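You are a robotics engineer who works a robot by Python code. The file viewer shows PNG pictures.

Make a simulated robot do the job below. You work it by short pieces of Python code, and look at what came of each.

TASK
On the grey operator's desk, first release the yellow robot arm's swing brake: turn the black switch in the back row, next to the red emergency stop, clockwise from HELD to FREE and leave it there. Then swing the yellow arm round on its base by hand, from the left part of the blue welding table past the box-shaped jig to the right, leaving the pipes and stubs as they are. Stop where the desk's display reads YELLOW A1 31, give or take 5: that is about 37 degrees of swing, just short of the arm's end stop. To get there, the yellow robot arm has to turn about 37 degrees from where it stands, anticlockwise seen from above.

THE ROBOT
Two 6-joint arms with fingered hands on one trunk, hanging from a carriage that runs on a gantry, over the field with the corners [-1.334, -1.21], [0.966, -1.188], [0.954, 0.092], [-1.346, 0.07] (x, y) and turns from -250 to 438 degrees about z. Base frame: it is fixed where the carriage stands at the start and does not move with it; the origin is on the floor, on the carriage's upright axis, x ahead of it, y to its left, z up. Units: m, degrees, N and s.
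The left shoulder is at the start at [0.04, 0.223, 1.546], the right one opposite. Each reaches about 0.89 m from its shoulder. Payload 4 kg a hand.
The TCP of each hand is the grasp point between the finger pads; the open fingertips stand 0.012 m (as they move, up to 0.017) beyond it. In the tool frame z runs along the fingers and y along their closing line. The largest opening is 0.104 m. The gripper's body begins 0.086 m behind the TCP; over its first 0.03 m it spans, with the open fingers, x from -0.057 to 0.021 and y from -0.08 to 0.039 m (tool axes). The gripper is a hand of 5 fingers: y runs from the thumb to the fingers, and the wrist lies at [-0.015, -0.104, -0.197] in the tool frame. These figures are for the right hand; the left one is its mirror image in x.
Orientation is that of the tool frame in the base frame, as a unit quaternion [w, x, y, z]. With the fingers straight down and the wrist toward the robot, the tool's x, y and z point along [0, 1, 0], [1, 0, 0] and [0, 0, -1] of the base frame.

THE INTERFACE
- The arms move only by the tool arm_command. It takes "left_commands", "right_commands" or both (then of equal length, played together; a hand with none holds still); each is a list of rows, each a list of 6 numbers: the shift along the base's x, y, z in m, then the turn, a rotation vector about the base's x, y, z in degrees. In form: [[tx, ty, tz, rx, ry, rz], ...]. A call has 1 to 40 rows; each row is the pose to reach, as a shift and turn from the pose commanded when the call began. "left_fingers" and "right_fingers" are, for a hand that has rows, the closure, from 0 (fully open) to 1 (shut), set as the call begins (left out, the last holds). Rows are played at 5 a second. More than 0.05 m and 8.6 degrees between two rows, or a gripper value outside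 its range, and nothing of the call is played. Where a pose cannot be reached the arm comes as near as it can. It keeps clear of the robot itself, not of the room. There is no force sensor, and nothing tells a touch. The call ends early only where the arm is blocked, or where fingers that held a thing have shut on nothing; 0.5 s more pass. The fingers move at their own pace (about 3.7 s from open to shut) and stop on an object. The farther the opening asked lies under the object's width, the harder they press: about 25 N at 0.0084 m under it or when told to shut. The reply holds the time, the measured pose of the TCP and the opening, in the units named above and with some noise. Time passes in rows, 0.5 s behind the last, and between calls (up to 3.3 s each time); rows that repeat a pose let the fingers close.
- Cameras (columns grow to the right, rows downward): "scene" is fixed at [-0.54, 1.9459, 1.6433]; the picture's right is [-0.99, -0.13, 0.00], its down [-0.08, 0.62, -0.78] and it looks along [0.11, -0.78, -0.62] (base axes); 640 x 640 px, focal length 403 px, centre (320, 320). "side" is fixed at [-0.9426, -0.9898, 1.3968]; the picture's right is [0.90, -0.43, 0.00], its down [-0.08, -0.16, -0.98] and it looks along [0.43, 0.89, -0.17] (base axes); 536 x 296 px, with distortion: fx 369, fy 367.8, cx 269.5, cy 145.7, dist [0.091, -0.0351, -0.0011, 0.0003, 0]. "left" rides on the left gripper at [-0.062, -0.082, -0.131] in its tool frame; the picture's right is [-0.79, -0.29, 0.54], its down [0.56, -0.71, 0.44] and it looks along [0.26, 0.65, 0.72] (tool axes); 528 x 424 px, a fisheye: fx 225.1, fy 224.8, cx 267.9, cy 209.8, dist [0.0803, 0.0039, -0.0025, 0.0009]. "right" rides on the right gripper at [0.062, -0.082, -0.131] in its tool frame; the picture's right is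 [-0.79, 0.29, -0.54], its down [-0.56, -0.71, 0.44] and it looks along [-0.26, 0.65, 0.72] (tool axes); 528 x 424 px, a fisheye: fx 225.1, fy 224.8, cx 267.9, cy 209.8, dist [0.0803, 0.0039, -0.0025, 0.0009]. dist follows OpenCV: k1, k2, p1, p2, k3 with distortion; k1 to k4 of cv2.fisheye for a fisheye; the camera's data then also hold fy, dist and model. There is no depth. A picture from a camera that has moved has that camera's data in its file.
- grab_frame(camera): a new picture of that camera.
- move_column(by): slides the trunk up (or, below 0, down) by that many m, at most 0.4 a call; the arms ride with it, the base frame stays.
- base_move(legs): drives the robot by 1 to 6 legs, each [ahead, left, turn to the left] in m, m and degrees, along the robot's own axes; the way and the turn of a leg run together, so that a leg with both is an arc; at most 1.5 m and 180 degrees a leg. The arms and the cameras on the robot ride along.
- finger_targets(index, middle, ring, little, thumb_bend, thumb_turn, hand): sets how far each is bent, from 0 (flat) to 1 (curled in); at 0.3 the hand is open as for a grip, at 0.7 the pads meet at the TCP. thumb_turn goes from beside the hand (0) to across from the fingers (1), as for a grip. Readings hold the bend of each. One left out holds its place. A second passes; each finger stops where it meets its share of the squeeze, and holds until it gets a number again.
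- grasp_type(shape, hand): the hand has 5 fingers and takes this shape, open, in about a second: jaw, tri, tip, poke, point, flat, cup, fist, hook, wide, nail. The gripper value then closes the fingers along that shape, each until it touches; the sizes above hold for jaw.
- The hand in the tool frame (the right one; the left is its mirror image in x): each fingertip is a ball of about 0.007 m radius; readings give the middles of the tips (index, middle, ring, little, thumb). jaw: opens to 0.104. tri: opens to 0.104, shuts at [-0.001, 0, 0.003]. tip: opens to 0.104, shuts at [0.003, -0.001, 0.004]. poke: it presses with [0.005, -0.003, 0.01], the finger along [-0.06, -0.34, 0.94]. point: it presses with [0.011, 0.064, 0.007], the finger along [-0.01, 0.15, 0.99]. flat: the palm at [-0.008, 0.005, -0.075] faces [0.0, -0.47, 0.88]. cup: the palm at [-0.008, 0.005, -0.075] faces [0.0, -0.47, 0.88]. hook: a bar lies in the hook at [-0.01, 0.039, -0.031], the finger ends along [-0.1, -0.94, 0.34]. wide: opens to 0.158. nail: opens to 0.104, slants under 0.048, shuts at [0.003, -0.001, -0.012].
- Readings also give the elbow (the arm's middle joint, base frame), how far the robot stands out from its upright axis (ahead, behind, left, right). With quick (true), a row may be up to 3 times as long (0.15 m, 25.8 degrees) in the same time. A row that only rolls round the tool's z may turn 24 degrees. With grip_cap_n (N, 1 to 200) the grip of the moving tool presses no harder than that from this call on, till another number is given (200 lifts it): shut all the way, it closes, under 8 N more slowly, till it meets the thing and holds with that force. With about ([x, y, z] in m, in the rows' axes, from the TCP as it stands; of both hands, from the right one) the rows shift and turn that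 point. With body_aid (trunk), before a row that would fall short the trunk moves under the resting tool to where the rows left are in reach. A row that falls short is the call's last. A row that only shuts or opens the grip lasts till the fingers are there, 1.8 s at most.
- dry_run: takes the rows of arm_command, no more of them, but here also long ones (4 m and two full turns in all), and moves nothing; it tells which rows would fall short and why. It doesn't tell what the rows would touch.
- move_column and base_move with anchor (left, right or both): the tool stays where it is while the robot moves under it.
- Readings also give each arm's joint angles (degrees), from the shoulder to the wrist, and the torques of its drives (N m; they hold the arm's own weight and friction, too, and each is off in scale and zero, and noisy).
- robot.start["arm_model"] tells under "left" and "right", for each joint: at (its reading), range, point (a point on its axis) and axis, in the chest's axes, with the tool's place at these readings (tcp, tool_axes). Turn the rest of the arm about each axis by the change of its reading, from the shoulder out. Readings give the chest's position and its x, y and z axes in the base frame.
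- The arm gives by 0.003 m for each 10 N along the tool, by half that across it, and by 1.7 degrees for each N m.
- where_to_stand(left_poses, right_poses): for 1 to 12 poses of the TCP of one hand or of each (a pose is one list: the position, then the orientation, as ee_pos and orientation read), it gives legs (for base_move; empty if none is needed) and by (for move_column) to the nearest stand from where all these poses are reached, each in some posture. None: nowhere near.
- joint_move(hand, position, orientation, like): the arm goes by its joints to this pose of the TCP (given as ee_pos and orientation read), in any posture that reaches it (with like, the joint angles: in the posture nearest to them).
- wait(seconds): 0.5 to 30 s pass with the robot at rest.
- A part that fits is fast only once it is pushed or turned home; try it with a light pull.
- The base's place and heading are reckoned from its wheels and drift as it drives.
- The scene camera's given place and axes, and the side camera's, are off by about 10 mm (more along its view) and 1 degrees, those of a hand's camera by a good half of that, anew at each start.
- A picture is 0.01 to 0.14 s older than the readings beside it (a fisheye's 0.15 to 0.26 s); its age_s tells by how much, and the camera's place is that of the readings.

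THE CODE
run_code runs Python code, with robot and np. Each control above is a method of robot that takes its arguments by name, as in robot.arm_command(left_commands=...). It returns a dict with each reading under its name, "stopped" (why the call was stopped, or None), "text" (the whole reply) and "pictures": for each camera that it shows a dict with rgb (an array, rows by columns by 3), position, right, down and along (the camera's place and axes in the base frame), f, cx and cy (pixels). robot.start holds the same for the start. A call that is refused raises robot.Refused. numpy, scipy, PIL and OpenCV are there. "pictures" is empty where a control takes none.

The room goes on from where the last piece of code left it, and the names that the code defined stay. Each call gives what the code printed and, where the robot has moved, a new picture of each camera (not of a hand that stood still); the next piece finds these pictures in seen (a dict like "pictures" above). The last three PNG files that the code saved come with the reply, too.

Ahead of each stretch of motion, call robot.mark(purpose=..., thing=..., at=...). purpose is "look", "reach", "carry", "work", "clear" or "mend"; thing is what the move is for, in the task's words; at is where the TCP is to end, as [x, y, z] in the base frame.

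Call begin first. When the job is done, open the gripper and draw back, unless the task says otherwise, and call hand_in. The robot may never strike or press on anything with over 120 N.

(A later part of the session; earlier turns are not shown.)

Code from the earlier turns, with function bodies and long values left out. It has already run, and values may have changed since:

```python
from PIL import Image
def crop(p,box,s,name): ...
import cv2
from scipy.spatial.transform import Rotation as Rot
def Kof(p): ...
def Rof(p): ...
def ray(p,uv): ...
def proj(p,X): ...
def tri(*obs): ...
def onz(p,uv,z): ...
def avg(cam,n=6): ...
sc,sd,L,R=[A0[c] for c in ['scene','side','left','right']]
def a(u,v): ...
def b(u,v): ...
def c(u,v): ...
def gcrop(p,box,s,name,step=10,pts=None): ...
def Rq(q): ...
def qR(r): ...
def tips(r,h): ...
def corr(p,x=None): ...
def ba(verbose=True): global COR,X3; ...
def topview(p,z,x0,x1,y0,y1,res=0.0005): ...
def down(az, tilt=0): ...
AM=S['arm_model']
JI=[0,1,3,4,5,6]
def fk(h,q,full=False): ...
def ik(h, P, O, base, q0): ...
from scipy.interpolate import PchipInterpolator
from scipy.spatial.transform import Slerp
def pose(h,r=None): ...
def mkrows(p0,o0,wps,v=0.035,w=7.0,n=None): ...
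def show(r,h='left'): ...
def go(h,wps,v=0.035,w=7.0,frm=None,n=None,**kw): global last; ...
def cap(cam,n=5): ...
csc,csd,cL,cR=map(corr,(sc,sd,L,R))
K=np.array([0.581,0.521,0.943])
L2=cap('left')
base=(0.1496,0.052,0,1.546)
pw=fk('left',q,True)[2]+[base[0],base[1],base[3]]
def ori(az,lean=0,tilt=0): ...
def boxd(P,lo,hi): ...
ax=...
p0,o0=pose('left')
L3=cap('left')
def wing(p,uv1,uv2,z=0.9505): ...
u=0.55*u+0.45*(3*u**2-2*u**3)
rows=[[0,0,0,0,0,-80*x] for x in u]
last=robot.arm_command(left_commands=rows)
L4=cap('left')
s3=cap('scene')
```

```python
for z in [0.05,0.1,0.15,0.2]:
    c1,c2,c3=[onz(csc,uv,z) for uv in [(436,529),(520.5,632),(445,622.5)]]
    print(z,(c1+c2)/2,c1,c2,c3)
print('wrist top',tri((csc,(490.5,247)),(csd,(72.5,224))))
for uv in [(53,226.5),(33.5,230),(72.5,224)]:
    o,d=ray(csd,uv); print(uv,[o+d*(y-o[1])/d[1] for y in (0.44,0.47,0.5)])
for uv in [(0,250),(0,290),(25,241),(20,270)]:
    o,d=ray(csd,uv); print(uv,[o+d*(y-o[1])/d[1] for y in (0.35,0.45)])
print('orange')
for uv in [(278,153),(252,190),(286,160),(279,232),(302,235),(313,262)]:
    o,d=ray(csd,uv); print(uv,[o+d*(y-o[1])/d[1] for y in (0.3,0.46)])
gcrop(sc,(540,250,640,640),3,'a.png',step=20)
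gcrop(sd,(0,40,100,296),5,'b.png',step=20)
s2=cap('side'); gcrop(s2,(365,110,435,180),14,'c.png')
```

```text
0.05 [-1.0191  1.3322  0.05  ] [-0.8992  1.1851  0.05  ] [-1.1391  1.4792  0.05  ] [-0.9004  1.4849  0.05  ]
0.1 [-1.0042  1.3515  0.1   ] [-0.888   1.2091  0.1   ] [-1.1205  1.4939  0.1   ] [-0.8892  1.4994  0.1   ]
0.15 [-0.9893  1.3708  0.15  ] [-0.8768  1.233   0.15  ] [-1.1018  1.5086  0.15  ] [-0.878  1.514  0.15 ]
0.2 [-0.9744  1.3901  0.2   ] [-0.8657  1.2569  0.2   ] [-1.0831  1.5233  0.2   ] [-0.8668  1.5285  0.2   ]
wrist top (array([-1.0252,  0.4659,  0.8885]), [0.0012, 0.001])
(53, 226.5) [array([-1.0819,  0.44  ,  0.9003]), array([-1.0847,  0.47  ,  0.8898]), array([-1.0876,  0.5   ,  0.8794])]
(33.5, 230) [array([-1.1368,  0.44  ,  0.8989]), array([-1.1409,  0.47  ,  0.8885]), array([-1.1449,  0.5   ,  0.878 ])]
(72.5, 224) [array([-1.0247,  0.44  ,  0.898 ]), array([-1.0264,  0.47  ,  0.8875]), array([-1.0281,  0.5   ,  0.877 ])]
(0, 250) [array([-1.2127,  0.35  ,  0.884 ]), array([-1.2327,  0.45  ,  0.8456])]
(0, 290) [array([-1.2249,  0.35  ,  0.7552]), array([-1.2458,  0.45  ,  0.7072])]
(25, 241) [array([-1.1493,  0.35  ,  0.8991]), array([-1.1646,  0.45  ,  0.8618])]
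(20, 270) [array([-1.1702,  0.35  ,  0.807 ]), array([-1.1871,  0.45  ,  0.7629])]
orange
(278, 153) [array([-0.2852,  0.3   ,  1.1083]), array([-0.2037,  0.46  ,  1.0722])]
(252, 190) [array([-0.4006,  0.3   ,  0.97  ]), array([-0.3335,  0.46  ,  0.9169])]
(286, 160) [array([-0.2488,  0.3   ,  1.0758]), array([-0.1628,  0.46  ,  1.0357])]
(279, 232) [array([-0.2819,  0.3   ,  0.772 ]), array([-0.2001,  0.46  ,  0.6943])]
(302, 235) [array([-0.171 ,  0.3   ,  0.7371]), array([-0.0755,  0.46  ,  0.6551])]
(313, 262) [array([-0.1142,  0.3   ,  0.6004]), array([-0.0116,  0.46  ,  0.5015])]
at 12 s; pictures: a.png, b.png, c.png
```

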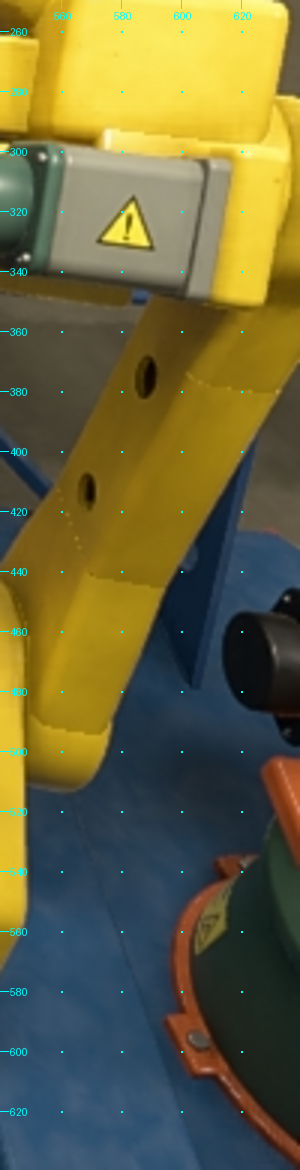

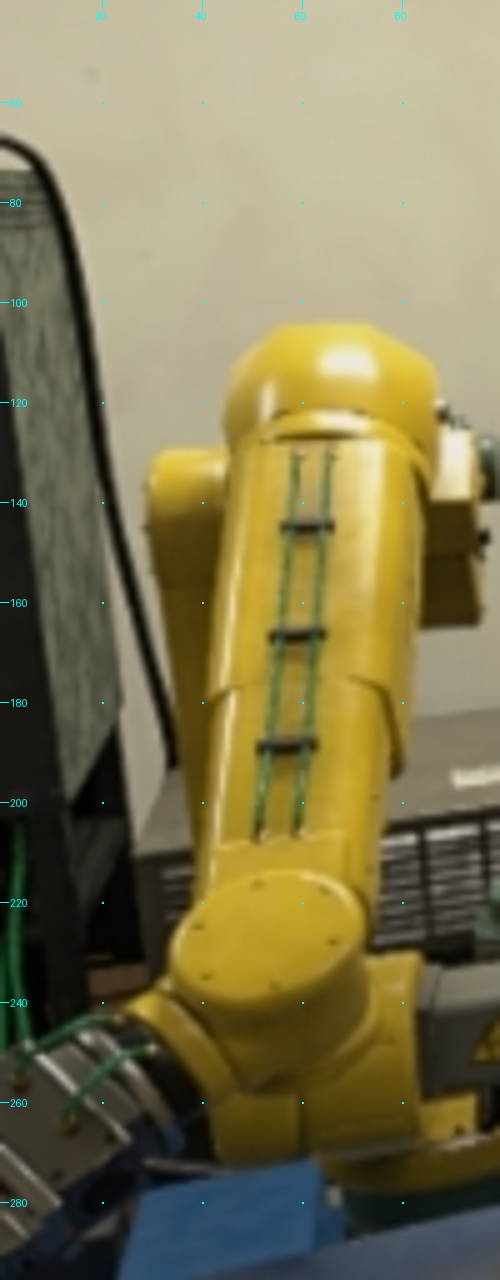

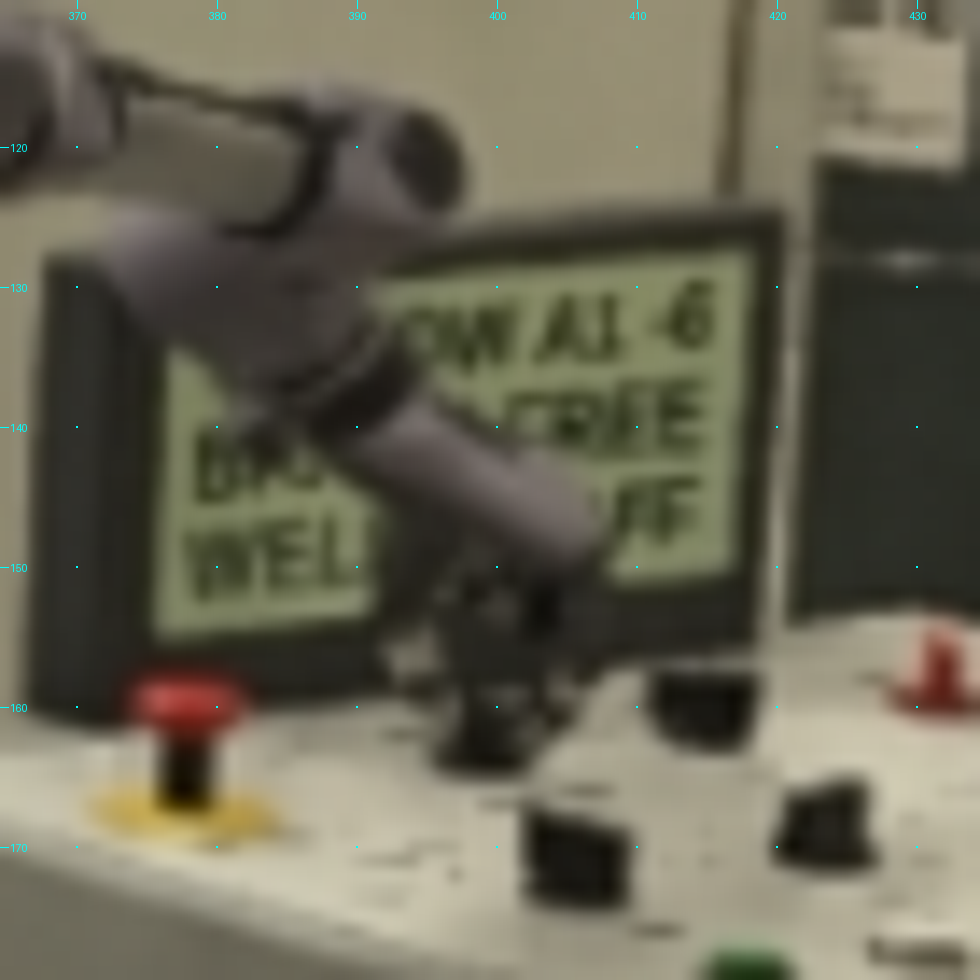

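```python
AX=np.array([-0.995,1.36,0]); PALM=np.array([0.008,0.005,-0.075])
Nt=np.array([0,-0.47,0.88]);Nt/=np.linalg.norm(Nt); Ft=np.array([0,Nt[2],-Nt[1]])
def flat_ori(a,phi):
    a=np.radians(a);phi=np.radians(phi); n=np.array([np.cos(a),np.sin(a),0]); inw=np.array([-np.sin(a),np.cos(a),0])
    f=inw*np.cos(phi)+np.array([0,0,-1])*np.sin(phi)
    return Rot.from_matrix(np.stack([np.cross(f,n),f,n],1)@np.stack([np.cross(Ft,Nt),Ft,Nt],1).T)
def zarm(r): return 0.845+(0.865-r)*0.70
def push_pose(a,r=0.74,off=0.057,phi=45,dz=0,da=0):
    ar=np.radians(a); n=np.array([np.cos(ar),np.sin(ar),0]); out=np.array([np.sin(ar),-np.cos(ar),0])
    P=AX+out*r-n*off+[0,0,zarm(r)+dz]; O=flat_ori(a+da,phi); return P-O.apply(PALM),O
def world_pts(h,q,base): return Rot.from_euler('z',base[2],degrees=True).apply(fk(h,q,True)[2])+[base[0],base[1],base[3]]
for base in [(-1.0,0.05,10,1.546),(-0.92,0.05,30,1.546),(-0.85,0.05,45,1.546),(-0.85,0.05,45,1.46),(-0.8,0.05,60,1.46),(-0.75,0.05,90,1.40)]:
    q=np.array([0,30,0,80,0,-20,60.]); print(base)
    for a_,off,dz in [(-6,.1,.2),(-6,.1,0),(5,.057,0),(18,.057,0),(33,.057,0)]:
        q,e=ik('left',*push_pose(a_,off=off,dz=dz),base,q); print('  ',a_,q.round(0),round(e,1),world_pts('left',q,base)[3])
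```

```text
(-1.0, 0.05, 10, 1.546)
   -6 [-66.  36.   0.  74.  61.  57. 123.] 89.0 [-1.2733  0.4324  1.4048]
   -6 [-51.  29.   0.  66.  70.  29. 108.] 0.0 [-1.2403  0.4053  1.3347]
   5 [-40.  36.   0.  84. 139.  35.  46.] 0.0 [-1.1869  0.4497  1.3133]
   18 [-13.  31.   0.  72. 154.  46.  25.] 0.0 [-1.0648  0.444   1.2511]
   33 [ 35.  25.   0.  16. 143.  35.  27.] 32.2 [-0.8267  0.4563  1.3069]
(-0.92, 0.05, 30, 1.546)
   -6 [-66.  53.   0.  84.  62.  44. 120.] 66.3 [-1.2876  0.4122  1.4339]
   -6 [-38.  32.   0.  56.  27.  25. 134.] 0.0 [-1.2231  0.3447  1.2981]
   5 [-29.  36.   0.  81. 147.  20.  21.] 0.0 [-1.1928  0.3809  1.2871]
   18 [ -5.  22.   0.  71. 152.  36.   5.] 0.0 [-1.0574  0.377   1.2256]
   33 [ 39.  12.   0.  17. 132.  33.  21.] 35.3 [-0.8306  0.4446  1.3036]
(-0.85, 0.05, 45, 1.546)
   -6 [-66.  69.   0.  89.  66.  35. 119.] 39.1 [-1.2775  0.3921  1.4682]
   -6 [-21.  45.   0.  42. 160. -32.  -4.] 0.0 [-1.1926  0.3684  1.3087]
   5 [-20.  33.   0.  72. 164.   6.  -9.] 7.7 [-1.1613  0.3223  1.2654]
   18 [  0.  17.   0.  67. 157.  26. -14.] 0.0 [-1.0276  0.3301  1.2172]
   33 [ 40.   4.   0.  18. 126.  29.  15.] 38.8 [-0.8246  0.4265  1.303 ]
(-0.85, 0.05, 45, 1.46)
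   -6 [-66.  70.   0.  77.  46.  53. 142.] 88.6 [-1.2744  0.3994  1.3854]
   -6 [-45.  47.   0.  74.  22.  17. 142.] 0.0 [-1.2583  0.3117  1.2708]
   5 [-30.  29.   0.  88. -21. -15. 172.] 1.8 [-1.1826  0.265   1.1822]
   18 [ -5.   6.   0.  78. -35. -33. 168.] 0.0 [-1.0081  0.262   1.1168]
   33 [ 29.  -1.   0.  41. -38. -41. 172.] 40.5 [-0.8363  0.3673  1.1744]
(-0.8, 0.05, 60, 1.46)
   -6 [-52.  79.   0.  81.  23.  34. 162.] 52.1 [-1.2826  0.3354  1.3956]
   -6 [-21.  53.   0.  72. 122. -23.  36.] 0.0 [-1.2352  0.2929  1.2569]
   5 [-16.  22.   0.  90.  19. -24. 117.] 0.0 [-1.1141  0.2111  1.145 ]
   18 [  2.  -2.   0.  73. -27. -29. 145.] 0.0 [-0.9422  0.2278  1.1175]
   33 [ 34. -10.   0.  30. -48. -33. 172.] 39.8 [-0.8114  0.3525  1.1979]
(-0.75, 0.05, 90, 1.4)
   -6 [ 22.  37.   0.  94.  66. -73.  78.] 0.0 [-1.1788  0.2214  1.1557]
   -6 [ 24.  25.   0.  60.  68. -59.  47.] 0.0 [-1.1201  0.242   1.127 ]
   5 [ 11.   1.   0.  84.  28. -52.  76.] 0.0 [-0.9771  0.1867  1.0684]
   18 [ 16. -23.   0.  67. -13. -35. 101.] 1.7 [-0.8386  0.206   1.1038]
   33 [ 47. -23.   0.   4. -67.  -6. 172.] 76.5 [-0.8386  0.3418  1.2055]
at 12 s; pictures: none, as the robot has not moved
```

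```python
import time
def rod(ax,t):
    Kx=np.array([[0,-ax[2],ax[1]],[ax[2],0,-ax[0]],[-ax[1],ax[0],0]]); return np.eye(3)+np.sin(t)*Kx+(1-np.cos(t))*Kx@Kx
MD={h:dict(p=np.array(AM[h]['point'])[JI],a=np.array([np.array(x)/np.linalg.norm(x) for x in np.array(AM[h]['axis'])[JI]]),at=np.radians(AM[h]['at'])[JI],rg=np.radians(AM[h]['range'])[JI],tcp=np.array(AM[h]['tcp']),ta=np.array(AM[h]['tool_axes']).T) for h in AM}
def fik(h,P,O,base,q0,it=25):
    m=MD[h]; Rb=rod([0,0,1],np.radians(base[2])); Pl=Rb.T@(np.array(P)-[base[0],base[1],base[3]]); Ol=Rb.T@O.as_matrix()
    x=np.radians(q0)[JI]
    for k in range(it):
        Rm=np.eye(3);t=np.zeros(3);ps=[];axs=[]
        for i in range(6):
            ps.append(Rm@m['p'][i]+t);axs.append(Rm@m['a'][i]);Ri=rod(m['a'][i],x[i]-m['at'][i]);t=t+Rm@(m['p'][i]-Ri@m['p'][i]);Rm=Rm@Ri
        p=Rm@m['tcp']+t;o=Rm@m['ta'];axs=np.array(axs)
        e=np.concatenate([Pl-p,0.2*cv2.Rodrigues(Ol@o.T)[0].ravel()]); en=np.linalg.norm(e)
        if en<2e-4:break
        J=np.vstack([np.cross(axs,p-np.array(ps)).T,0.2*axs.T]); dx=J.T@np.linalg.solve(J@J.T+1e-4*np.eye(6),e)
        x=np.clip(x+dx*min(1,0.5/np.abs(dx).max()),m['rg'][:,0],m['rg'][:,1])
    q=np.zeros(7);q[JI]=np.degrees(x);return q,en*1000
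rgL=np.array(AM['left']['range'])[JI]
res=[];t0=time.time()
for phi in [10,25,40,55]:
  path=[push_pose(-6,r=0.74,off=.11,phi=phi,dz=.05),push_pose(-6,off=.1,phi=phi)]+[push_pose(a_,phi=phi) for a_ in (-2,5,12,19,26,34)]
  for hd in [0,20,40,60,75,90,105]:
    for sx in [-1.1,-1.0,-0.92,-0.84,-0.76]:
      for cz in [1.546,1.47,1.4,1.33]:
        base_=(sx+0.223*np.sin(np.radians(hd))-0.04*np.cos(np.radians(hd)),0.06,hd,cz)
        for q0 in ([20,10,0,50,0,-40,100],[20,10,0,50,140,40,0],[20,10,0,50,-100,40,-100]):
            q=np.array(q0,float);Q=[]
            for P,O in path[::-1]:
                q,e=fik('left',P,O,base_,q)
                if e>1:break
                Q.append(q)
            else:
                Q=np.array(Q); mg=min((Q[:,JI]-rgL[:,0]).min(),(rgL[:,1]-Q[:,JI]).min()); 
                res.append((min(mg,np.abs(Q[:,5]).min()),np.abs(np.diff(Q,axis=0)).max(),phi,np.round(base_,2),Q[-1].round(0),Q[0].round(0)))
res.sort(key=lambda x:-x[0]); print(time.time()-t0)
for r_ in res[:30]: print(round(r_[0]),round(r_[1]),*r_[2:])
```

```text
7.075527191162109
12 58 10 [-0.75  0.06 60.    1.4 ] [-37.  52.   0.  70.  31.  43. 118.] [ 31. -11.   0.  42.  77.  47.  18.]
10 86 25 [-0.67  0.06 60.    1.4 ] [-37.  57.   0.  54.  14.  47. 146.] [ 16.   0.   0.  73. 124.  42. -15.]
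9 39 25 [-0.81  0.06 40.    1.47] [-57.  48.   0.  74.  56.  43. 109.] [ 28.   4.   0.  43. 108.  50.  18.]
8 39 10 [-0.67  0.06 60.    1.33] [-58.  70.   0.  72.  57.  57. 115.] [ 14.  -3.   0.  83. 109.  42. -17.]
8 34 55 [-0.63  0.06 75.    1.4 ] [  7.  58.   0.  56. 100. -61.  47.] [ 28. -15.   0.  49. -35. -40. 152.]
6 62 40 [-0.73  0.06 40.    1.47] [-56.  49.   0.  55.  31.  45. 143.] [ 11.  17.   0.  69. 146.  50.  -1.]
6 81 25 [-0.75  0.06 60.    1.4 ] [-47.  61.   0.  80.  40.  31. 123.] [ 26.  -8.   0.  58. 110.  43.  -5.]
5 33 55 [-0.63  0.06 75.    1.33] [ -4.  70.   0.  70. 111. -55.  56.] [ 27. -18.   0.  65. -30. -53. 143.]
5 55 40 [-0.63  0.06 75.    1.33] [-11.  72.   0.  68. 133. -43.  34.] [ 24. -18.   0.  60. -52. -40. 154.]
5 35 10 [-0.73  0.06 40.    1.4 ] [-61.  49.   0.  64.  58.  65. 111.] [  9.  10.   0.  76. 107.  56.   4.]
3 45 25 [-0.8   0.06 20.    1.47] [-63.  33.   0.  56.  57.  60. 119.] [  5.  24.   0.  67. 133.  63.  18.]
1 63 40 [-0.81  0.06 40.    1.47] [-65.  56.   0.  81.  63.  33. 115.] [ 23.   9.   0.  54. 136.  49.   3.]
0 45 40 [-0.71  0.06 75.    1.33] [-20.  75.   0.  88. 125. -26.  48.] [ 31. -23.   0.  43. -67. -39. 172.]
at 12 s; pictures: none, as the robot has not moved
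```

```python
rng=np.random.default_rng(0)
def evalplan(bx,hd,cz,ph0,ph1,r,q0,by=0.065):
    base_=(bx,by,hd,cz)
    path=[push_pose(-6,r=r+.06,off=.11,phi=ph0,dz=.12),push_pose(-6,r=r,off=.1,phi=ph0)]+[push_pose(a_,r=r,phi=ph0+(ph1-ph0)*(a_+6)/39) for a_ in (-2,5,12,19,26,33)]
    q=np.array(q0,float);Q=[]
    for P,O in path[::-1]:
        q,e=fik('left',P,O,base_,q)
        if e>1: return None
        Q.append(q)
    Q=np.array(Q[::-1]); mg=min((Q[:,JI]-rgL[:,0]).min(),(rgL[:,1]-Q[:,JI]).min(),Q[:,3].min()-20)
    return min(mg,np.abs(Q[:,5]).min()-10),Q
res=[];t0=time.time()
while time.time()-t0<40:
    x=(rng.uniform(-1.0,-.5),rng.uniform(15,100),rng.uniform(1.33,1.55),rng.uniform(0,58),rng.uniform(0,58),rng.uniform(.68,.77))
    for q0 in ([20,10,0,50,0,-40,100],[20,10,0,50,120,40,0]):
        e=evalplan(*x,q0)
        if e and np.abs(np.diff(e[1],axis=0)).max()<50: res.append((e[0],np.round(x,2),e[1]))
res.sort(key=lambda x:-x[0])
for sg in (1,-1):
    print(sg)
    for r_ in [r_ for r_ in res if r_[2][0,5]*sg>0][:10]: print(round(r_[0]),r_[1],r_[2][0].round(0),r_[2][-1].round(0),np.abs(np.diff(r_[2],axis=0)).max().round())
```

```text
1
9 [-0.75 59.57  1.42  7.84 14.83  0.76] [-54.  52.   0.  83.  47.  51. 101.] [ 29. -13.   0.  41.  79.  46.  20.] 47.0
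6 [-0.75 55.46  1.4   2.16 12.07  0.76] [-60.  53.   0.  83.  54.  62.  95.] [21. -9.  0. 56. 85. 46. 11.] 37.0
5 [-0.84 37.4   1.48 11.25 42.22  0.76] [-61.  36.   0.  80.  56.  58.  93.] [ 24.   7.   0.  50. 133.  48.   8.] 39.0
5 [-0.82 50.48  1.45  6.53 23.6   0.68] [-61.  63.   0.  93.  75.  55.  85.] [ 31.   1.   0.  50. 111.  45.   2.] 49.0
3 [-0.87 29.43  1.49  4.76 20.63  0.72] [-63.  36.   0.  81.  66.  66.  87.] [ 29.  10.   0.  36. 106.  54.  26.] 40.0
2 [-0.77 45.74  1.45  6.69 28.92  0.69] [-64.  56.   0.  80.  66.  62.  97.] [ 18.  11.   0.  68. 133.  48.  -6.] 44.0
2 [-0.81 37.81  1.45  1.31 46.51  0.74] [-64.  41.   0.  80.  61.  69.  90.] [ 16.  15.   0.  69. 153.  55.  -5.] 38.0
1 [-0.76 52.66  1.43 14.79 11.42  0.76] [-65.  55.   0.  86.  59.  54.  98.] [25. -8.  0. 44. 79. 50. 22.] 43.0
0 [-0.85 31.19  1.5  22.62 50.5   0.75] [-66.  36.   0.  82.  63.  52.  96.] [ 21.  15.   0.  50. 150.  46.   7.] 42.0
0 [-0.77 46.53  1.43  5.51 43.31  0.72] [-66.  54.   0.  82.  64.  64.  94.] [ 17.  11.   0.  72. 151.  53. -14.] 44.0
-1
4 [-0.63 79.79  1.36 52.99 44.69  0.72] [ -8.  73.   0.  78. 114. -51.  57.] [ 28. -19.   0.  55. -43. -39. 147.] 30.0
3 [-0.65 82.1   1.37 33.46 40.22  0.7 ] [ -5.  66.   0.  79. 121. -41.  39.] [ 32. -20.   0.  44. -56. -32. 159.] 36.0
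3 [-0.65 82.13  1.4  57.71 47.86  0.73] [  1.  59.   0.  76.  94. -61.  62.] [ 32. -20.   0.  37. -54. -30. 163.] 40.0
2 [-0.64 81.05  1.36 48.98 48.2   0.71] [ -7.  70.   0.  81. 112. -49.  56.] [ 30. -21.   0.  53. -40. -41. 146.] 27.0
1 [-0.7  80.21  1.4  38.45 55.26  0.72] [-16.  66.   0.  89. 116. -31.  47.] [ 38. -22.   0.  30. -47. -35. 163.] 34.0
0 [-0.65 84.38  1.39 46.18 47.6   0.74] [ -1.  59.   0.  79. 101. -51.  53.] [ 33. -23.   0.  34. -58. -30. 165.] 42.0
0 [-0.69 80.65  1.37 54.83 43.31  0.72] [ -9.  69.   0.  90. 101. -49.  71.] [ 32. -23.   0.  41. -59. -34. 164.] 38.0
0 [-0.79 75.49  1.36 49.64 57.79  0.69] [-30.  86.   0. 108.  94. -18.  94.] [ 48. -23.   0.  25. -42. -43. 165.] 40.0
at 12 s; pictures: none, as the robot has not moved
```

```python
B0=(0.1493,0.051,0.1,1.546); BF=(-0.63,0.065,80,1.546)
def xf(P,O,bfrom,bto):
    Rr=Rot.from_euler('z',bto[2]-bfrom[2],degrees=True)
    return Rr.apply(np.array(P)-[bfrom[0],bfrom[1],bfrom[3]])+[bto[0],bto[1],bto[3]],Rr*O
Ot=flat_ori(0,50); Pt=np.array([-1.05,0.27,1.08])-Ot.apply(PALM)
PL,OL=xf(Pt,Ot,BF,B0); print(Pt,PL)
p0,o0=pose('left')
lift=(p0+[-0.004,-0.006,0.06],o0)
rowsL=mkrows(p0,o0,[lift,(np.array([0.50,0.485,1.05]),Slerp([0,1],Rot.concatenate([o0,OL]))(0.25)),(PL,OL)],v=0.025,w=7.5)
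def sim(h,rows,base,pr=True,frm=None):
    p0,o0=frm or pose(h); q=last[h+'_joint angles']; out=[]
    for r in rows:
        P=p0+r[:3];O=Rot.from_rotvec(r[3:],degrees=True)*o0
        q,e=fik(h,P,O,base,q); pts=world_pts(h,q,base)
        ax=np.cross(pts[5]-pts[4],pts[6]-pts[5]); ax/=np.linalg.norm(ax)
        seg=pts[5]+np.linspace(0,0.07,8)[:,None]*ax
        if pr: print(P.round(3),q.round(0),round(e,1),'el',pts[3].round(2),'wr',pts[5].round(2),'disp',round(boxd(seg,[.5,.657,.9],[.9,.7,1.12]).min()-0.04,3))
        out.append(q)
    return out
_=sim('left',rowsL,B0)
qr0=np.array(last['right_joint angles']); qr1=np.array([-40,0,0,112,147,40,-150.])
def jrows(h,q0,q1,n,base):
    Rb=Rot.from_euler('z',base[2],degrees=True); P0_,O0_=fk(h,q0); rows=[]
    for u in np.arange(1,n+1)/n:
        u=0.55*u+0.45*(3*u*u-2*u**3); P,O=fk(h,q0+(q1-q0)*u)
        rows.append(list(Rb.apply(P-P0_))+list(Rb.apply(np.degrees(Rot.from_matrix(O@O0_.T).as_rotvec()))))
    return rows
rowsR=jrows('right',qr0,qr1,len(rowsL),B0)
_=sim('right',rowsR[::3]+[rowsR[-1]],B0)
print(xf(pose('right')[0]+rowsR[-1][:3],o0,B0,(-0.63,0.065,80,1.36))[0])
print(robot.dry_run(left_commands=rowsL,right_commands=rowsR)['text'])
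```

```text
[-0.9815  0.296   1.0615] [0.3151 0.4376 1.0615]
[0.582 0.518 0.957] [ -5.  34.   0.  83.  59. -45. -61.] 0.0 el [0.19 0.47 1.26] wr [0.48 0.56 1.15] disp 0.029
[0.581 0.516 0.973] [ -7.  36.   0.  87.  58. -46. -57.] 0.0 el [0.18 0.48 1.27] wr [0.48 0.56 1.17] disp 0.027
[0.58  0.515 0.989] [ -9.  37.   0.  91.  57. -46. -54.] 0.0 el [0.18 0.48 1.27] wr [0.48 0.56 1.18] disp 0.029
[0.578 0.512 1.003] [-10.  39.   0.  94.  57. -46. -51.] 0.0 el [0.17 0.49 1.28] wr [0.48 0.56 1.2 ] disp 0.036
[0.572 0.509 1.015] [-12.  41.   0.  97.  58. -46. -42.] 0.0 el [0.16 0.5  1.29] wr [0.47 0.56 1.21] disp 0.043
[0.559 0.504 1.026] [-16.  45.   0. 100.  59. -44. -33.] 0.0 el [0.15 0.52 1.3 ] wr [0.46 0.56 1.22] disp 0.056
[0.541 0.498 1.037] [-21.  49.   0. 104.  60. -40. -23.] 0.0 el [0.14 0.53 1.32] wr [0.44 0.56 1.23] disp 0.072
[0.521 0.491 1.045] [-27.  53.   0. 108.  60. -35. -12.] 0.1 el [0.12 0.55 1.35] wr [0.42 0.56 1.23] disp 0.088
[0.502 0.486 1.05 ] [-33.  58.   0. 110.  59. -29.  -1.] 0.1 el [0.11 0.56 1.38] wr [0.4  0.56 1.24] disp 0.103
[0.487 0.481 1.051] [-38.  61.   0. 112.  59. -24.   9.] 0.1 el [0.11 0.57 1.4 ] wr [0.39 0.56 1.24] disp 0.115
[0.472 0.477 1.053] [-43.  64.   0. 113.  57. -18.  20.] 0.1 el [0.11 0.58 1.42] wr [0.37 0.56 1.23] disp 0.13
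[0.457 0.472 1.055] [-49.  66.   0. 113.  51. -12.  33.] 0.0 el [0.11 0.59 1.43] wr [0.35 0.56 1.23] disp 0.148
[0.442 0.468 1.056] [-54.  68.   0. 113.  43.  -7.  49.] 0.1 el [0.1  0.59 1.44] wr [0.34 0.56 1.23] disp 0.166
[0.427 0.464 1.057] [-58.  67.   0. 111.  30.  -2.  68.] 0.1 el [0.09 0.59 1.45] wr [0.32 0.56 1.23] disp 0.184
[0.413 0.46  1.058] [-60.  65.   0. 108.   9.   3.  93.] 0.2 el [0.08 0.59 1.45] wr [0.3  0.56 1.22] disp 0.198
[0.4   0.456 1.059] [-61.  63.   0. 106.   2.   6. 105.] 4.0 el [0.07 0.58 1.44] wr [0.29 0.56 1.22] disp 0.212
[0.387 0.453 1.06 ] [-62.  61.   0. 106.   6.   7. 106.] 7.6 el [0.06 0.58 1.44] wr [0.27 0.56 1.21] disp 0.224
[0.375 0.45  1.06 ] [-64.  59.   0. 105.   1.   9. 115.] 13.9 el [0.04 0.57 1.44] wr [0.25 0.56 1.2 ] disp 0.24
[0.363 0.447 1.061] [-66.  61.   0. 111.  27.   6.  97.] 19.2 el [0.05 0.57 1.45] wr [0.24 0.55 1.2 ] disp 0.249
[0.353 0.445 1.061] [-66.  56.   0. 107.   7.  11. 119.] 20.9 el [0.03 0.56 1.44] wr [0.22 0.55 1.19] disp 0.264
[0.343 0.443 1.061] [-66.  59.   0. 111.  33.  10. 100.] 23.3 el [0.04 0.57 1.45] wr [0.23 0.55 1.19] disp 0.259
[0.335 0.441 1.061] [-59.  70.   0. 125.  89.  20.  54.] 269.7 el [0.1  0.6  1.46] wr [0.29 0.5  1.22] disp 0.237
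[0.327 0.439 1.061] [-66. 102.   0. 122. 100.  55.  67.] 178.0 el [0.27 0.61 1.55] wr [0.37 0.53 1.25] disp 0.188
[0.321 0.438 1.061] [-66. 105.   0. 127.  99.  63.  67.] 271.3 el [0.28 0.61 1.55] wr [0.37 0.5  1.26] disp 0.209
[0.315 0.438 1.061] [-63.  67.   0. 127.  84.  26.  66.] 310.4 el [0.08 0.59 1.46] wr [0.27 0.49 1.21] disp 0.263
[0.764 0.102 0.972] [  37.  -19.    0.   34.  147.   39. -152.] 0.2 el [ 0.41 -0.06  1.31] wr [0.66 0.09 1.17] disp 0.486
[0.738 0.07  0.94 ] [  30.  -17.    0.   41.  147.   39. -152.] 0.0 el [ 0.38 -0.07  1.28] wr [0.64 0.06 1.14] disp 0.509
[0.698 0.028 0.905] [  20.  -15.    0.   51.  147.   39. -152.] 0.0 el [ 0.33 -0.08  1.24] wr [0.6  0.03 1.1 ] disp 0.539
[ 0.643 -0.02   0.875] [   9.  -12.    0.   62.  147.   39. -151.] 0.0 el [ 0.27 -0.1   1.22] wr [ 0.54 -0.    1.07] disp 0.574
[ 0.578 -0.07   0.858] [  -2.   -9.    0.   74.  147.   39. -151.] 0.0 el [ 0.21 -0.12  1.21] wr [ 0.48 -0.04  1.06] disp 0.612
[ 0.51  -0.113  0.858] [ -14.   -6.    0.   85.  147.   40. -151.] 0.2 el [ 0.14 -0.13  1.21] wr [ 0.41 -0.07  1.05] disp 0.652
[ 0.449 -0.147  0.872] [ -24.   -4.    0.   96.  147.   40. -150.] 0.1 el [ 0.08 -0.15  1.22] wr [ 0.35 -0.09  1.07] disp 0.69
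[ 0.4   -0.169  0.894] [ -33.   -2.    0.  105.  147.   40. -150.] 0.1 el [ 0.03 -0.16  1.24] wr [ 0.3  -0.11  1.09] disp 0.722
[ 0.366 -0.182  0.916] [ -40.    0.    0.  112.  147.   40. -150.] 0.0 el [-0.01 -0.17  1.26] wr [ 0.27 -0.12  1.11] disp 0.744
[ 0.366 -0.182  0.916] [ -40.    0.    0.  112.  147.   40. -150.] 0.0 el [-0.01 -0.17  1.26] wr [ 0.27 -0.12  1.11] disp 0.744
[-0.363   0.2379  0.7298]
left hand would fall short: row 16, 17, 18, 19, 20, 21, 22, 23, 24, 25 (row 16: the arm can't take that pose from this posture; short by 0.013 m and 6.0 degrees; the last pose is in reach with the trunk moved by 0.05 m; with body_aid the robot looks for a place from which the rows are in reach)
right hand would fall short: row 2, 3, 4, 5, 6, 7, 8, 9, 10, 11, 12, 13, 14, 15, 16, 17, 18, 19, 20, 21, 22, 23, 24, 25 (row 2: the arm would meet the robot's body; short by 0.013 m and 1.0 degrees; another posture of the arm reaches the last pose; with body_aid the robot looks for a place from which the rows are in reach)
left fingertips at the last pose, as now bent (base frame): [[0.329, 0.447, 1.052], [0.311, 0.442, 1.048], [0.262, 0.487, 1.07], [0.246, 0.489, 1.063], [0.307, 0.429, 1.071]]
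right fingertips at the last pose, as now bent (base frame): [[0.425, -0.188, 0.913], [0.42, -0.208, 0.917], [0.415, -0.226, 0.926], [0.405, -0.243, 0.949], [0.309, -0.168, 0.912]]
at 12 s; pictures: scene, side
```

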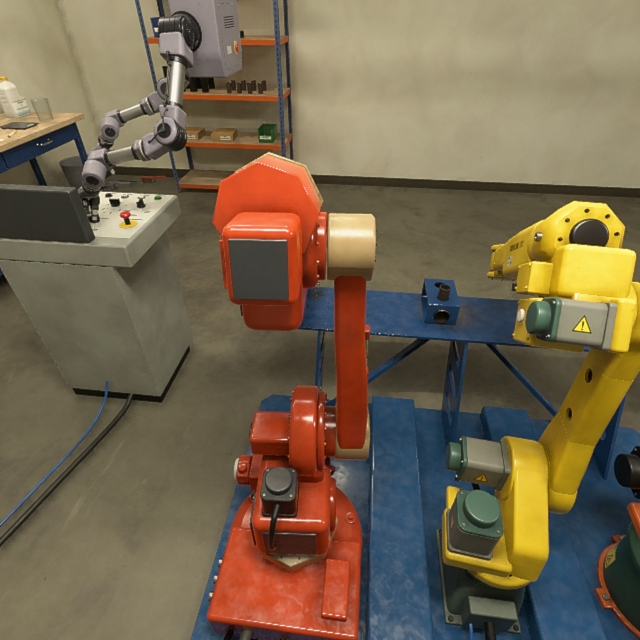

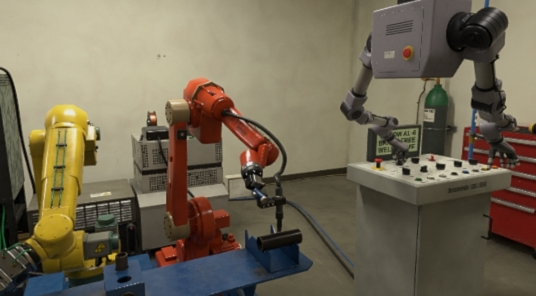

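```python
def evalplan(bx,hd,cz,ph0,phm,ph1,r,q0=(20,0,0,50,-30,-40,130),by=0.07):
    base_=(bx,by,hd,cz); ph=np.poly1d(np.polyfit([-6,13,32],[ph0,phm,ph1],2))
    path=[push_pose(-6,r=r,off=.11,phi=ph0)]+[push_pose(a_,r=r,phi=ph(a_)) for a_ in (-6,-1,4,9,14,19,24,28,32)]
    q=np.array(q0,float);Q=[]
    for P,O in path[::-1]:
        q,e=fik('left',P,O,base_,q)
        if e>1: return -50,None
        Q.append(q)
    Q=np.array(Q[::-1]); mg=min((Q[:,JI]-rgL[:,0]).min(),(rgL[:,1]-Q[:,JI]).min(),Q[:,3].min()-25,Q[:,1].min()+15,np.abs(Q[:,5]).min()-15,40-np.abs(np.diff(Q,axis=0)).max())
    return mg,Q
from scipy.optimize import differential_evolution
for czmin in (1.33,1.42):
    o=differential_evolution(lambda x:-evalplan(*x)[0],[(-.8,-.5),(55,100),(czmin,1.5),(30,58),(30,58),(30,58),(.68,.77)],maxiter=22,popsize=10,seed=1,polish=False)
    print(o.x.round(3),o.fun); print(evalplan(*o.x)[1].round(0))
```

```text
[-0.638 66.559  1.404 56.974 56.289 57.707  0.684] -12.28892454118872
[[ 11.  59.   0.  39. 103. -63.  40.]
 [ -7.  62.   0.  63. 108. -50.  54.]
 [-17.  63.   0.  82.  95. -35.  78.]
 [-18.  56.   0.  93.  68. -34. 104.]
 [-12.  45.   0.  97.  46. -42. 119.]
 [ -5.  32.   0.  98.  30. -51. 125.]
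 [  2.  20.   0.  96.  16. -57. 128.]
 [ 10.   9.   0.  89.   4. -58. 131.]
 [ 16.   3.   0.  81.  -5. -57. 135.]
 [ 23.  -2.   0.  71. -13. -55. 142.]]
[-0.656 66.133  1.425 54.218 54.548 56.147  0.681] -11.826487065517071
[[  8.  57.   0.  40. 106. -59.  37.]
 [ -6.  59.   0.  63. 107. -46.  52.]
 [-15.  58.   0.  81.  90. -34.  77.]
 [-15.  50.   0.  91.  62. -34. 103.]
 [-10.  39.   0.  95.  41. -41. 117.]
 [ -4.  27.   0.  95.  26. -48. 123.]
 [  3.  16.   0.  92.  12. -53. 127.]
 [ 10.   7.   0.  85.   0. -53. 131.]
 [ 16.   1.   0.  76.  -9. -52. 137.]
 [ 24.  -3.   0.  64. -18. -49. 145.]]
at 12 s; pictures: none, as the robot has not moved
```

```python
robot.mark(purpose='clear',thing='black brake switch',at=[0.5,0.38,1.05])
last=robot.arm_command(left_commands=[[0,0,0,0,0,0]],left_fingers=0.55); show(last)
L5=cap('left'); Image.fromarray(topview(corr(L5),0.951,0.48,0.68,0.42,0.62,res=0.0002)).save('b.png')
p0,o0=pose('left')
def wpose(h,q,base):
    P,O=fk(h,np.array(q,float)); Rb=Rot.from_euler('z',base[2],degrees=True); return Rb.apply(P)+[base[0],base[1],base[3]],Rb*Rot.from_matrix(O)
PL,OL=wpose('left',[-25,42,0,112,50,-45,15],B0)
rowsL=mkrows(p0,o0,[(p0+[-0.004,-0.006,0.055],o0),(PL,OL)],v=0.025,w=6.5)
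_=sim('left',rowsL,B0)
pr,orr=pose('right')
rowsR=mkrows(pr,orr,[(pr+[-0.1,-0.12,0.015],down(3)),((0.40,-0.17,1.03),down(12))],n=len(rowsL))
_=sim('right',rowsR,B0)
print(robot.dry_run(left_commands=rowsL,right_commands=rowsR)['text'])
```

```text
t 13.0 stopped None base [0.1509, 0.0521, 0.1] [0.1489, 0.0505, 1.5451]
   left ee_pos [0.5813, 0.5214, 0.9413]
   left orientation [-0.048, 0.9, 0.418, 0.113]
   left opening 0.0472
   left bend [0.51, 0.52, 0.95, 0.96, 0.52, 1.0]
   left fingertips [[-0.0087, 0.0307, 0.0038], [0.0103, 0.0306, 0.0043], [0.026, -0.007, -0.0552], [0.0419, -0.0089, -0.0618], [0.0004, -0.0312, 0.0023]]
   left joint angles [-4.1, 33.0, 0.0, 79.4, 59.9, -43.9, -64.4]
   left joint torques [7.79, 9.83, -0.29, 4.84, -0.53, 0.49, 0.09]
   left elbow [0.1983, 0.4642, 1.2562]
[0.581 0.521 0.957] [ -6.  34.   0.  83.  59. -45. -61.] 0.0 el [0.19 0.47 1.26] wr [0.48 0.56 1.15] disp 0.029
[0.58  0.519 0.976] [ -7.  36.   0.  88.  58. -45. -57.] 0.0 el [0.18 0.48 1.27] wr [0.48 0.56 1.17] disp 0.027
[0.578 0.516 0.993] [ -9.  38.   0.  92.  57. -46. -53.] 0.0 el [0.17 0.49 1.27] wr [0.48 0.56 1.19] disp 0.031
[0.576 0.513 1.002] [-10.  39.   0.  94.  57. -46. -47.] 0.0 el [0.17 0.49 1.28] wr [0.47 0.56 1.2 ] disp 0.035
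[0.572 0.507 1.009] [-11.  40.   0.  95.  57. -47. -40.] 0.0 el [0.17 0.5  1.28] wr [0.47 0.56 1.2 ] disp 0.04
[0.566 0.499 1.016] [-12.  41.   0.  97.  57. -47. -32.] 0.0 el [0.16 0.5  1.29] wr [0.47 0.56 1.21] disp 0.046
[0.56  0.49  1.022] [-14.  42.   0. 100.  57. -47. -24.] 0.0 el [0.16 0.51 1.29] wr [0.47 0.55 1.22] disp 0.054
[0.552 0.479 1.027] [-16.  43.   0. 102.  56. -47. -16.] 0.0 el [0.15 0.51 1.3 ] wr [0.46 0.54 1.22] disp 0.062
[0.543 0.466 1.031] [-18.  43.   0. 105.  55. -46.  -8.] 0.0 el [0.14 0.51 1.3 ] wr [0.45 0.54 1.22] disp 0.071
[0.534 0.453 1.034] [-20.  43.   0. 107.  54. -46.  -1.] 0.0 el [0.13 0.51 1.3 ] wr [0.44 0.53 1.22] disp 0.08
[0.525 0.441 1.035] [-22.  43.   0. 109.  53. -46.   6.] 0.0 el [0.12 0.51 1.3 ] wr [0.43 0.52 1.22] disp 0.089
[0.517 0.429 1.036] [-24.  43.   0. 111.  51. -45.  11.] 0.0 el [0.11 0.51 1.3 ] wr [0.43 0.51 1.22] disp 0.097
[0.51  0.419 1.036] [-25.  42.   0. 112.  50. -45.  15.] 0.0 el [0.11 0.5  1.3 ] wr [0.42 0.51 1.22] disp 0.105
[0.756 0.09  0.983] [  30.  -19.    0.   47.  152.   43. -162.] 0.0 el [ 0.38 -0.06  1.28] wr [0.65 0.07 1.18] disp 0.492
[0.738 0.065 0.986] [  23.  -17.    0.   59.  157.   47. -169.] 0.2 el [ 0.35 -0.07  1.26] wr [0.63 0.05 1.18] disp 0.512
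[0.716 0.037 0.989] [  17.  -15.    0.   69.  162.   50. -172.] 10.6 el [ 0.31 -0.08  1.24] wr [0.61 0.02 1.19] disp 0.538
[0.69  0.009 0.993] [  11.  -13.    0.   79.  164.   52. -172.] 23.3 el [ 0.28 -0.09  1.22] wr [ 0.59 -0.01  1.19] disp 0.566
[ 0.66  -0.019  0.997] [   4.  -10.    0.   88.  164.   55. -172.] 40.3 el [ 0.25 -0.11  1.21] wr [ 0.56 -0.04  1.19] disp 0.595
[ 0.627 -0.045  1.002] [  -2.   -6.    0.   96.  164.   56. -172.] 62.1 el [ 0.21 -0.13  1.2 ] wr [ 0.52 -0.07  1.19] disp 0.626
[ 0.592 -0.071  1.006] [  -8.   -2.    0.  104.  164.   57. -172.] 85.9 el [ 0.17 -0.16  1.2 ] wr [ 0.48 -0.1   1.19] disp 0.659
[ 0.556 -0.095  1.011] [ -14.    4.    0.  111.  164.   58. -172.] 110.4 el [ 0.14 -0.2   1.21] wr [ 0.45 -0.13  1.19] disp 0.694
[ 0.52  -0.117  1.015] [ -20.   11.    0.  118.  164.   58. -172.] 133.8 el [ 0.1  -0.23  1.22] wr [ 0.41 -0.16  1.2 ] disp 0.73
[ 0.485 -0.135  1.02 ] [ -25.   17.    0.  123.  164.   58. -172.] 154.1 el [ 0.08 -0.28  1.24] wr [ 0.38 -0.18  1.21] disp 0.762
[ 0.452 -0.15   1.024] [ -30.   24.    0.  128.  164.   58. -172.] 169.3 el [ 0.06 -0.31  1.26] wr [ 0.35 -0.19  1.22] disp 0.791
[ 0.423 -0.162  1.027] [ -35.   30.    0.  131.  164.   56. -170.] 175.8 el [ 0.04 -0.34  1.28] wr [ 0.33 -0.21  1.23] disp 0.816
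[ 0.4  -0.17  1.03] [ -39.   34.    0.  133.  164.   52. -166.] 170.9 el [ 0.03 -0.37  1.31] wr [ 0.3  -0.22  1.23] disp 0.838
right hand would fall short: row 1, 2, 3, 4, 5, 6, 7, 8, 9, 10, 11, 12, 13 (row 1: the arm would meet the robot's body; short by 0.023 m and 0.0 degrees; another posture of the arm reaches the last pose; with body_aid the robot looks for a place from which the rows are in reach)
left fingertips at the last pose, as now bent (base frame): [[0.54, 0.41, 1.034], [0.54, 0.426, 1.027], [0.506, 0.463, 1.079], [0.504, 0.481, 1.08], [0.477, 0.419, 1.036]]
right fingertips at the last pose, as now bent (base frame): [[0.454, -0.148, 1.027], [0.459, -0.168, 1.026], [0.463, -0.189, 1.03], [0.465, -0.213, 1.048], [0.342, -0.183, 1.028]]
at 13 s; pictures: scene, left, side, b.png
```

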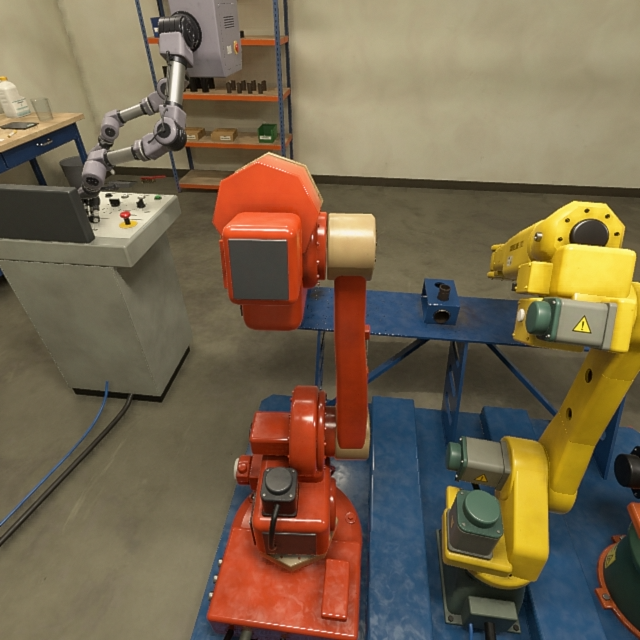

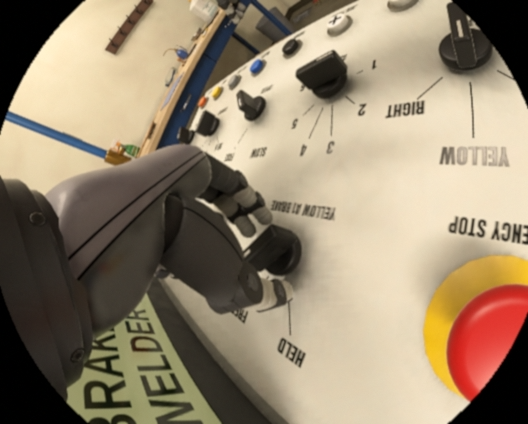

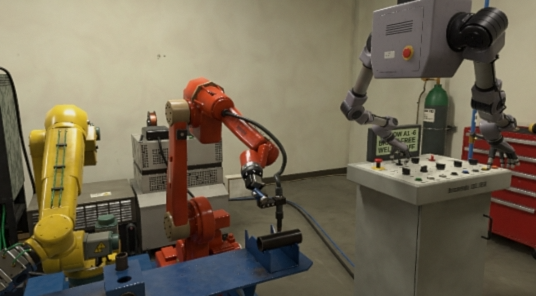

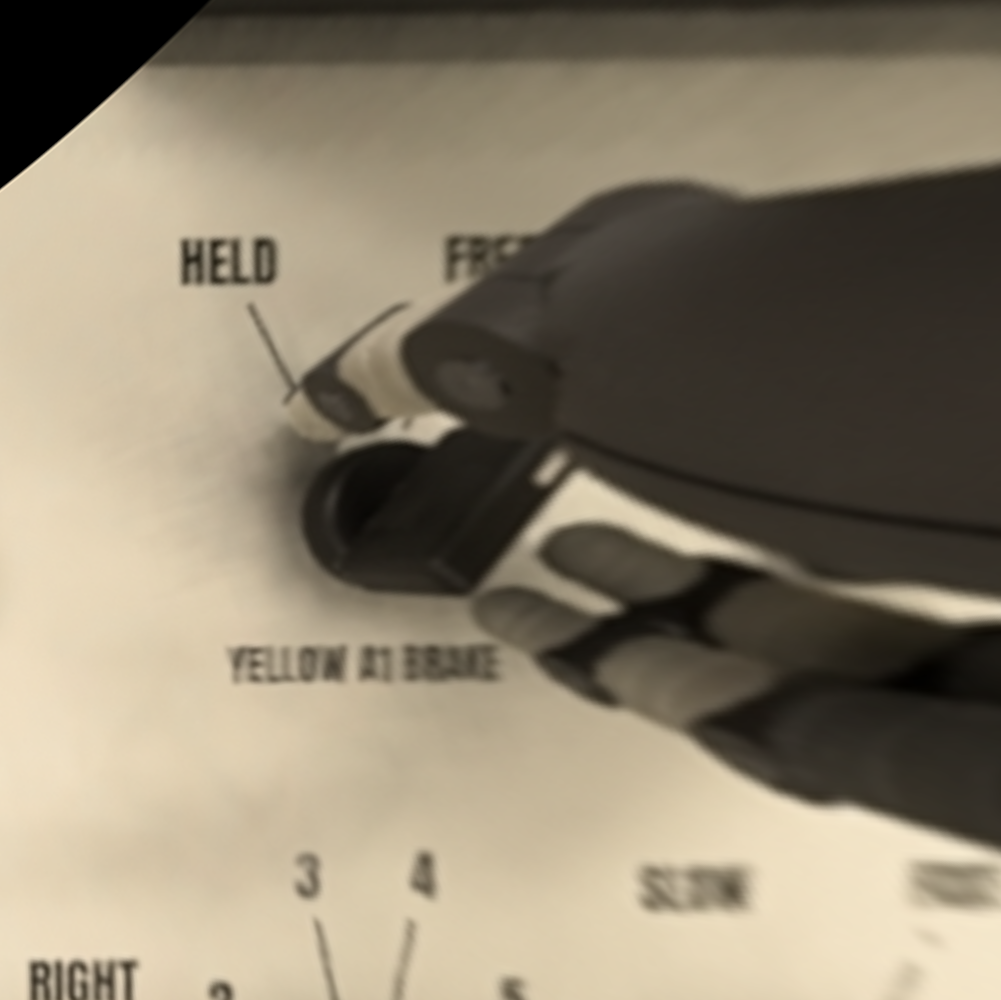

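```python
def jrows(h,qs,n,base):
    qs=np.array(qs,float); Rb=Rot.from_euler('z',base[2],degrees=True); P0_,O0_=fk(h,qs[0])
    f=PchipInterpolator(np.linspace(0,1,len(qs)),qs); ts=np.linspace(0,1,101); F=[fk(h,f(t)) for t in ts]
    ds=[max(np.linalg.norm(F[i+1][0]-F[i][0])/0.05,Rot.from_matrix(F[i+1][1]@F[i][1].T).magnitude()/0.15) for i in range(100)]
    s=np.concatenate([[0],np.cumsum(ds)]); rows=[]
    for u in np.arange(1,n+1)/n:
        u=0.55*u+0.45*(3*u*u-2*u**3); P,O=fk(h,f(np.interp(u*s[-1],s,ts)))
        rows.append([float(x) for x in list(Rb.apply(P-P0_))+list(Rb.apply(np.degrees(Rot.from_matrix(O@O0_.T).as_rotvec())))])
    print('min rows',s[-1]*1.23); return rows
rowsL=mkrows(p0,o0,[(p0+[-0.004,-0.006,0.055],o0),(PL,OL)],v=0.025,w=6.5,n=16)
rowsR=jrows('right',[last['right_joint angles'],[27,-4,0,56,147,42,-152],[-25,15,0,114,147,45,-150]],16,B0)
_=sim('right',rowsR,B0)
print(robot.dry_run(left_commands=rowsL,right_commands=rowsR)['text'])
BF=(-0.66,0.065,66,1.546)
print(xf(pr+rowsR[-1][:3],o0,B0,BF)[0],xf(PL,o0,B0,BF)[0])
```

```text
min rows 14.538999439868649
[0.777 0.088 0.979] [  39.  -18.    0.   32.  147.   39. -152.] 0.0 el [ 0.42 -0.06  1.31] wr [0.67 0.08 1.18] disp 0.496
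[0.786 0.06  0.978] [  38.  -16.    0.   34.  147.   39. -152.] 0.0 el [ 0.42 -0.07  1.31] wr [0.68 0.06 1.17] disp 0.515
[0.793 0.028 0.976] [  37.  -14.    0.   37.  147.   40. -152.] 0.0 el [ 0.41 -0.09  1.3 ] wr [0.68 0.04 1.17] disp 0.538
[ 0.799 -0.009  0.975] [  35.  -12.    0.   41.  147.   40. -152.] 0.1 el [ 0.41 -0.1   1.29] wr [0.68 0.01 1.17] disp 0.564
[ 0.803 -0.049  0.975] [  33.   -9.    0.   45.  147.   41. -152.] 0.1 el [ 0.4  -0.12  1.28] wr [ 0.68 -0.02  1.16] disp 0.594
[ 0.802 -0.092  0.977] [  30.   -6.    0.   51.  147.   41. -152.] 0.1 el [ 0.39 -0.13  1.26] wr [ 0.68 -0.05  1.16] disp 0.625
[ 0.798 -0.136  0.981] [  27.   -4.    0.   57.  147.   42. -152.] 0.1 el [ 0.37 -0.15  1.25] wr [ 0.67 -0.08  1.16] disp 0.657
[ 0.78  -0.177  0.98 ] [  22.   -1.    0.   63.  147.   43. -152.] 0.1 el [ 0.35 -0.17  1.24] wr [ 0.65 -0.11  1.15] disp 0.688
[ 0.751 -0.211  0.975] [  16.    2.    0.   71.  147.   43. -151.] 0.0 el [ 0.31 -0.18  1.22] wr [ 0.62 -0.14  1.14] disp 0.714
[ 0.716 -0.238  0.97 ] [   9.    5.    0.   78.  147.   43. -151.] 0.0 el [ 0.27 -0.2   1.21] wr [ 0.58 -0.16  1.13] disp 0.735
[ 0.678 -0.257  0.969] [   3.    7.    0.   85.  147.   44. -151.] 0.0 el [ 0.24 -0.21  1.21] wr [ 0.54 -0.17  1.12] disp 0.751
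[ 0.64  -0.271  0.971] [  -4.    9.    0.   92.  147.   44. -151.] 0.0 el [ 0.2  -0.23  1.2 ] wr [ 0.5  -0.18  1.12] disp 0.764
[ 0.604 -0.28   0.976] [ -10.   11.    0.   99.  147.   44. -150.] 0.0 el [ 0.16 -0.24  1.21] wr [ 0.46 -0.19  1.13] disp 0.774
[ 0.572 -0.283  0.984] [ -16.   12.    0.  104.  147.   45. -150.] 0.0 el [ 0.13 -0.25  1.21] wr [ 0.43 -0.19  1.13] disp 0.783
[ 0.545 -0.284  0.993] [ -21.   14.    0.  110.  147.   45. -150.] 0.0 el [ 0.1  -0.25  1.22] wr [ 0.4  -0.19  1.14] disp 0.79
[ 0.523 -0.283  1.002] [ -25.   15.    0.  114.  147.   45. -150.] 0.0 el [ 0.08 -0.26  1.23] wr [ 0.38 -0.19  1.15] disp 0.795
every row is in reach
left fingertips at the last pose, as now bent (base frame): [[0.54, 0.41, 1.034], [0.54, 0.426, 1.027], [0.506, 0.463, 1.079], [0.504, 0.481, 1.08], [0.477, 0.419, 1.036]]
right fingertips at the last pose, as now bent (base frame): [[0.581, -0.283, 1.014], [0.577, -0.302, 1.021], [0.571, -0.318, 1.033], [0.557, -0.331, 1.057], [0.468, -0.277, 0.983]]
[-0.2028  0.2703  1.0024] [-0.8491  0.5446  1.0363]
at 13 s; pictures: scene, side
```

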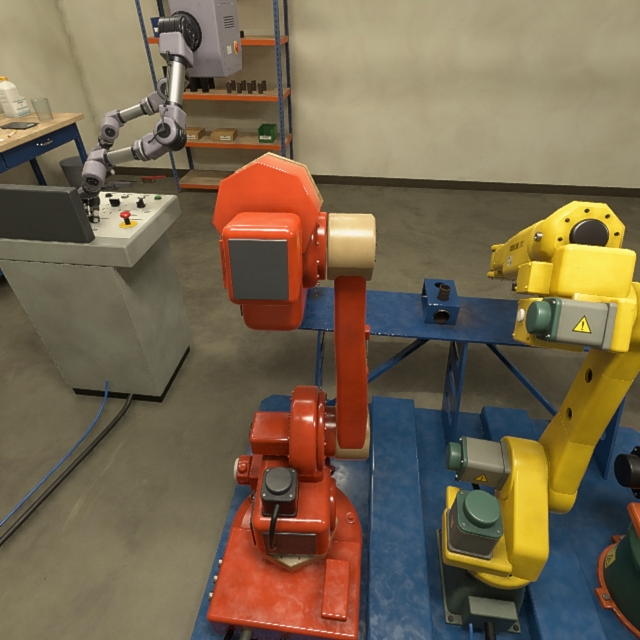

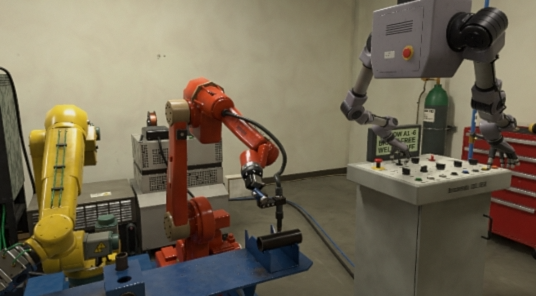

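```python
rowsL=mkrows(p0,o0,[(p0+[-0.004,-0.006,0.055],o0),(PL+[0,0,.01],OL)],v=0.025,w=6.5,n=18)
rowsR=jrows('right',[last['right_joint angles'],[25,-5,0,56,147,42,-152],[-45,15,0,118,147,50,-150]],18,B0)
print(xf(pr+rowsR[-1][:3],o0,B0,BF)[0])
d=robot.dry_run(left_commands=rowsL,right_commands=rowsR)['text']; print(d)
if d.startswith('every row'):
    robot.mark(purpose='clear',thing='black brake switch',at=(PL+[0,0,.01]).tolist())
    last=robot.arm_command(left_commands=rowsL,right_commands=rowsR); show(last); show(last,'right')
    s2=cap('side'); gcrop(s2,(355,110,505,195),8,'c.png')
    L6=cap('left'); Image.fromarray(topview(corr(L6),0.951,0.4,0.9,0.25,0.62,res=0.0005)).save('b.png')
```

```text
min rows 18.440512447352518
[-0.2822  0.0892  0.9416]
every row is in reach
left fingertips at the last pose, as now bent (base frame): [[0.54, 0.41, 1.044], [0.54, 0.426, 1.037], [0.506, 0.463, 1.089], [0.504, 0.481, 1.09], [0.477, 0.419, 1.046]]
right fingertips at the last pose, as now bent (base frame): [[0.383, -0.287, 0.933], [0.381, -0.306, 0.942], [0.379, -0.322, 0.955], [0.373, -0.334, 0.982], [0.267, -0.276, 0.942]]
Traceback (most recent call last):
  File "code24", line 8, in <module>
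    last=robot.arm_command(left_commands=rowsL,right_commands=rowsR); show(last); show(last,'right')
Refused: row 9 steps farther than a row can; nothing moved
at 13 s; pictures: scene, side
```

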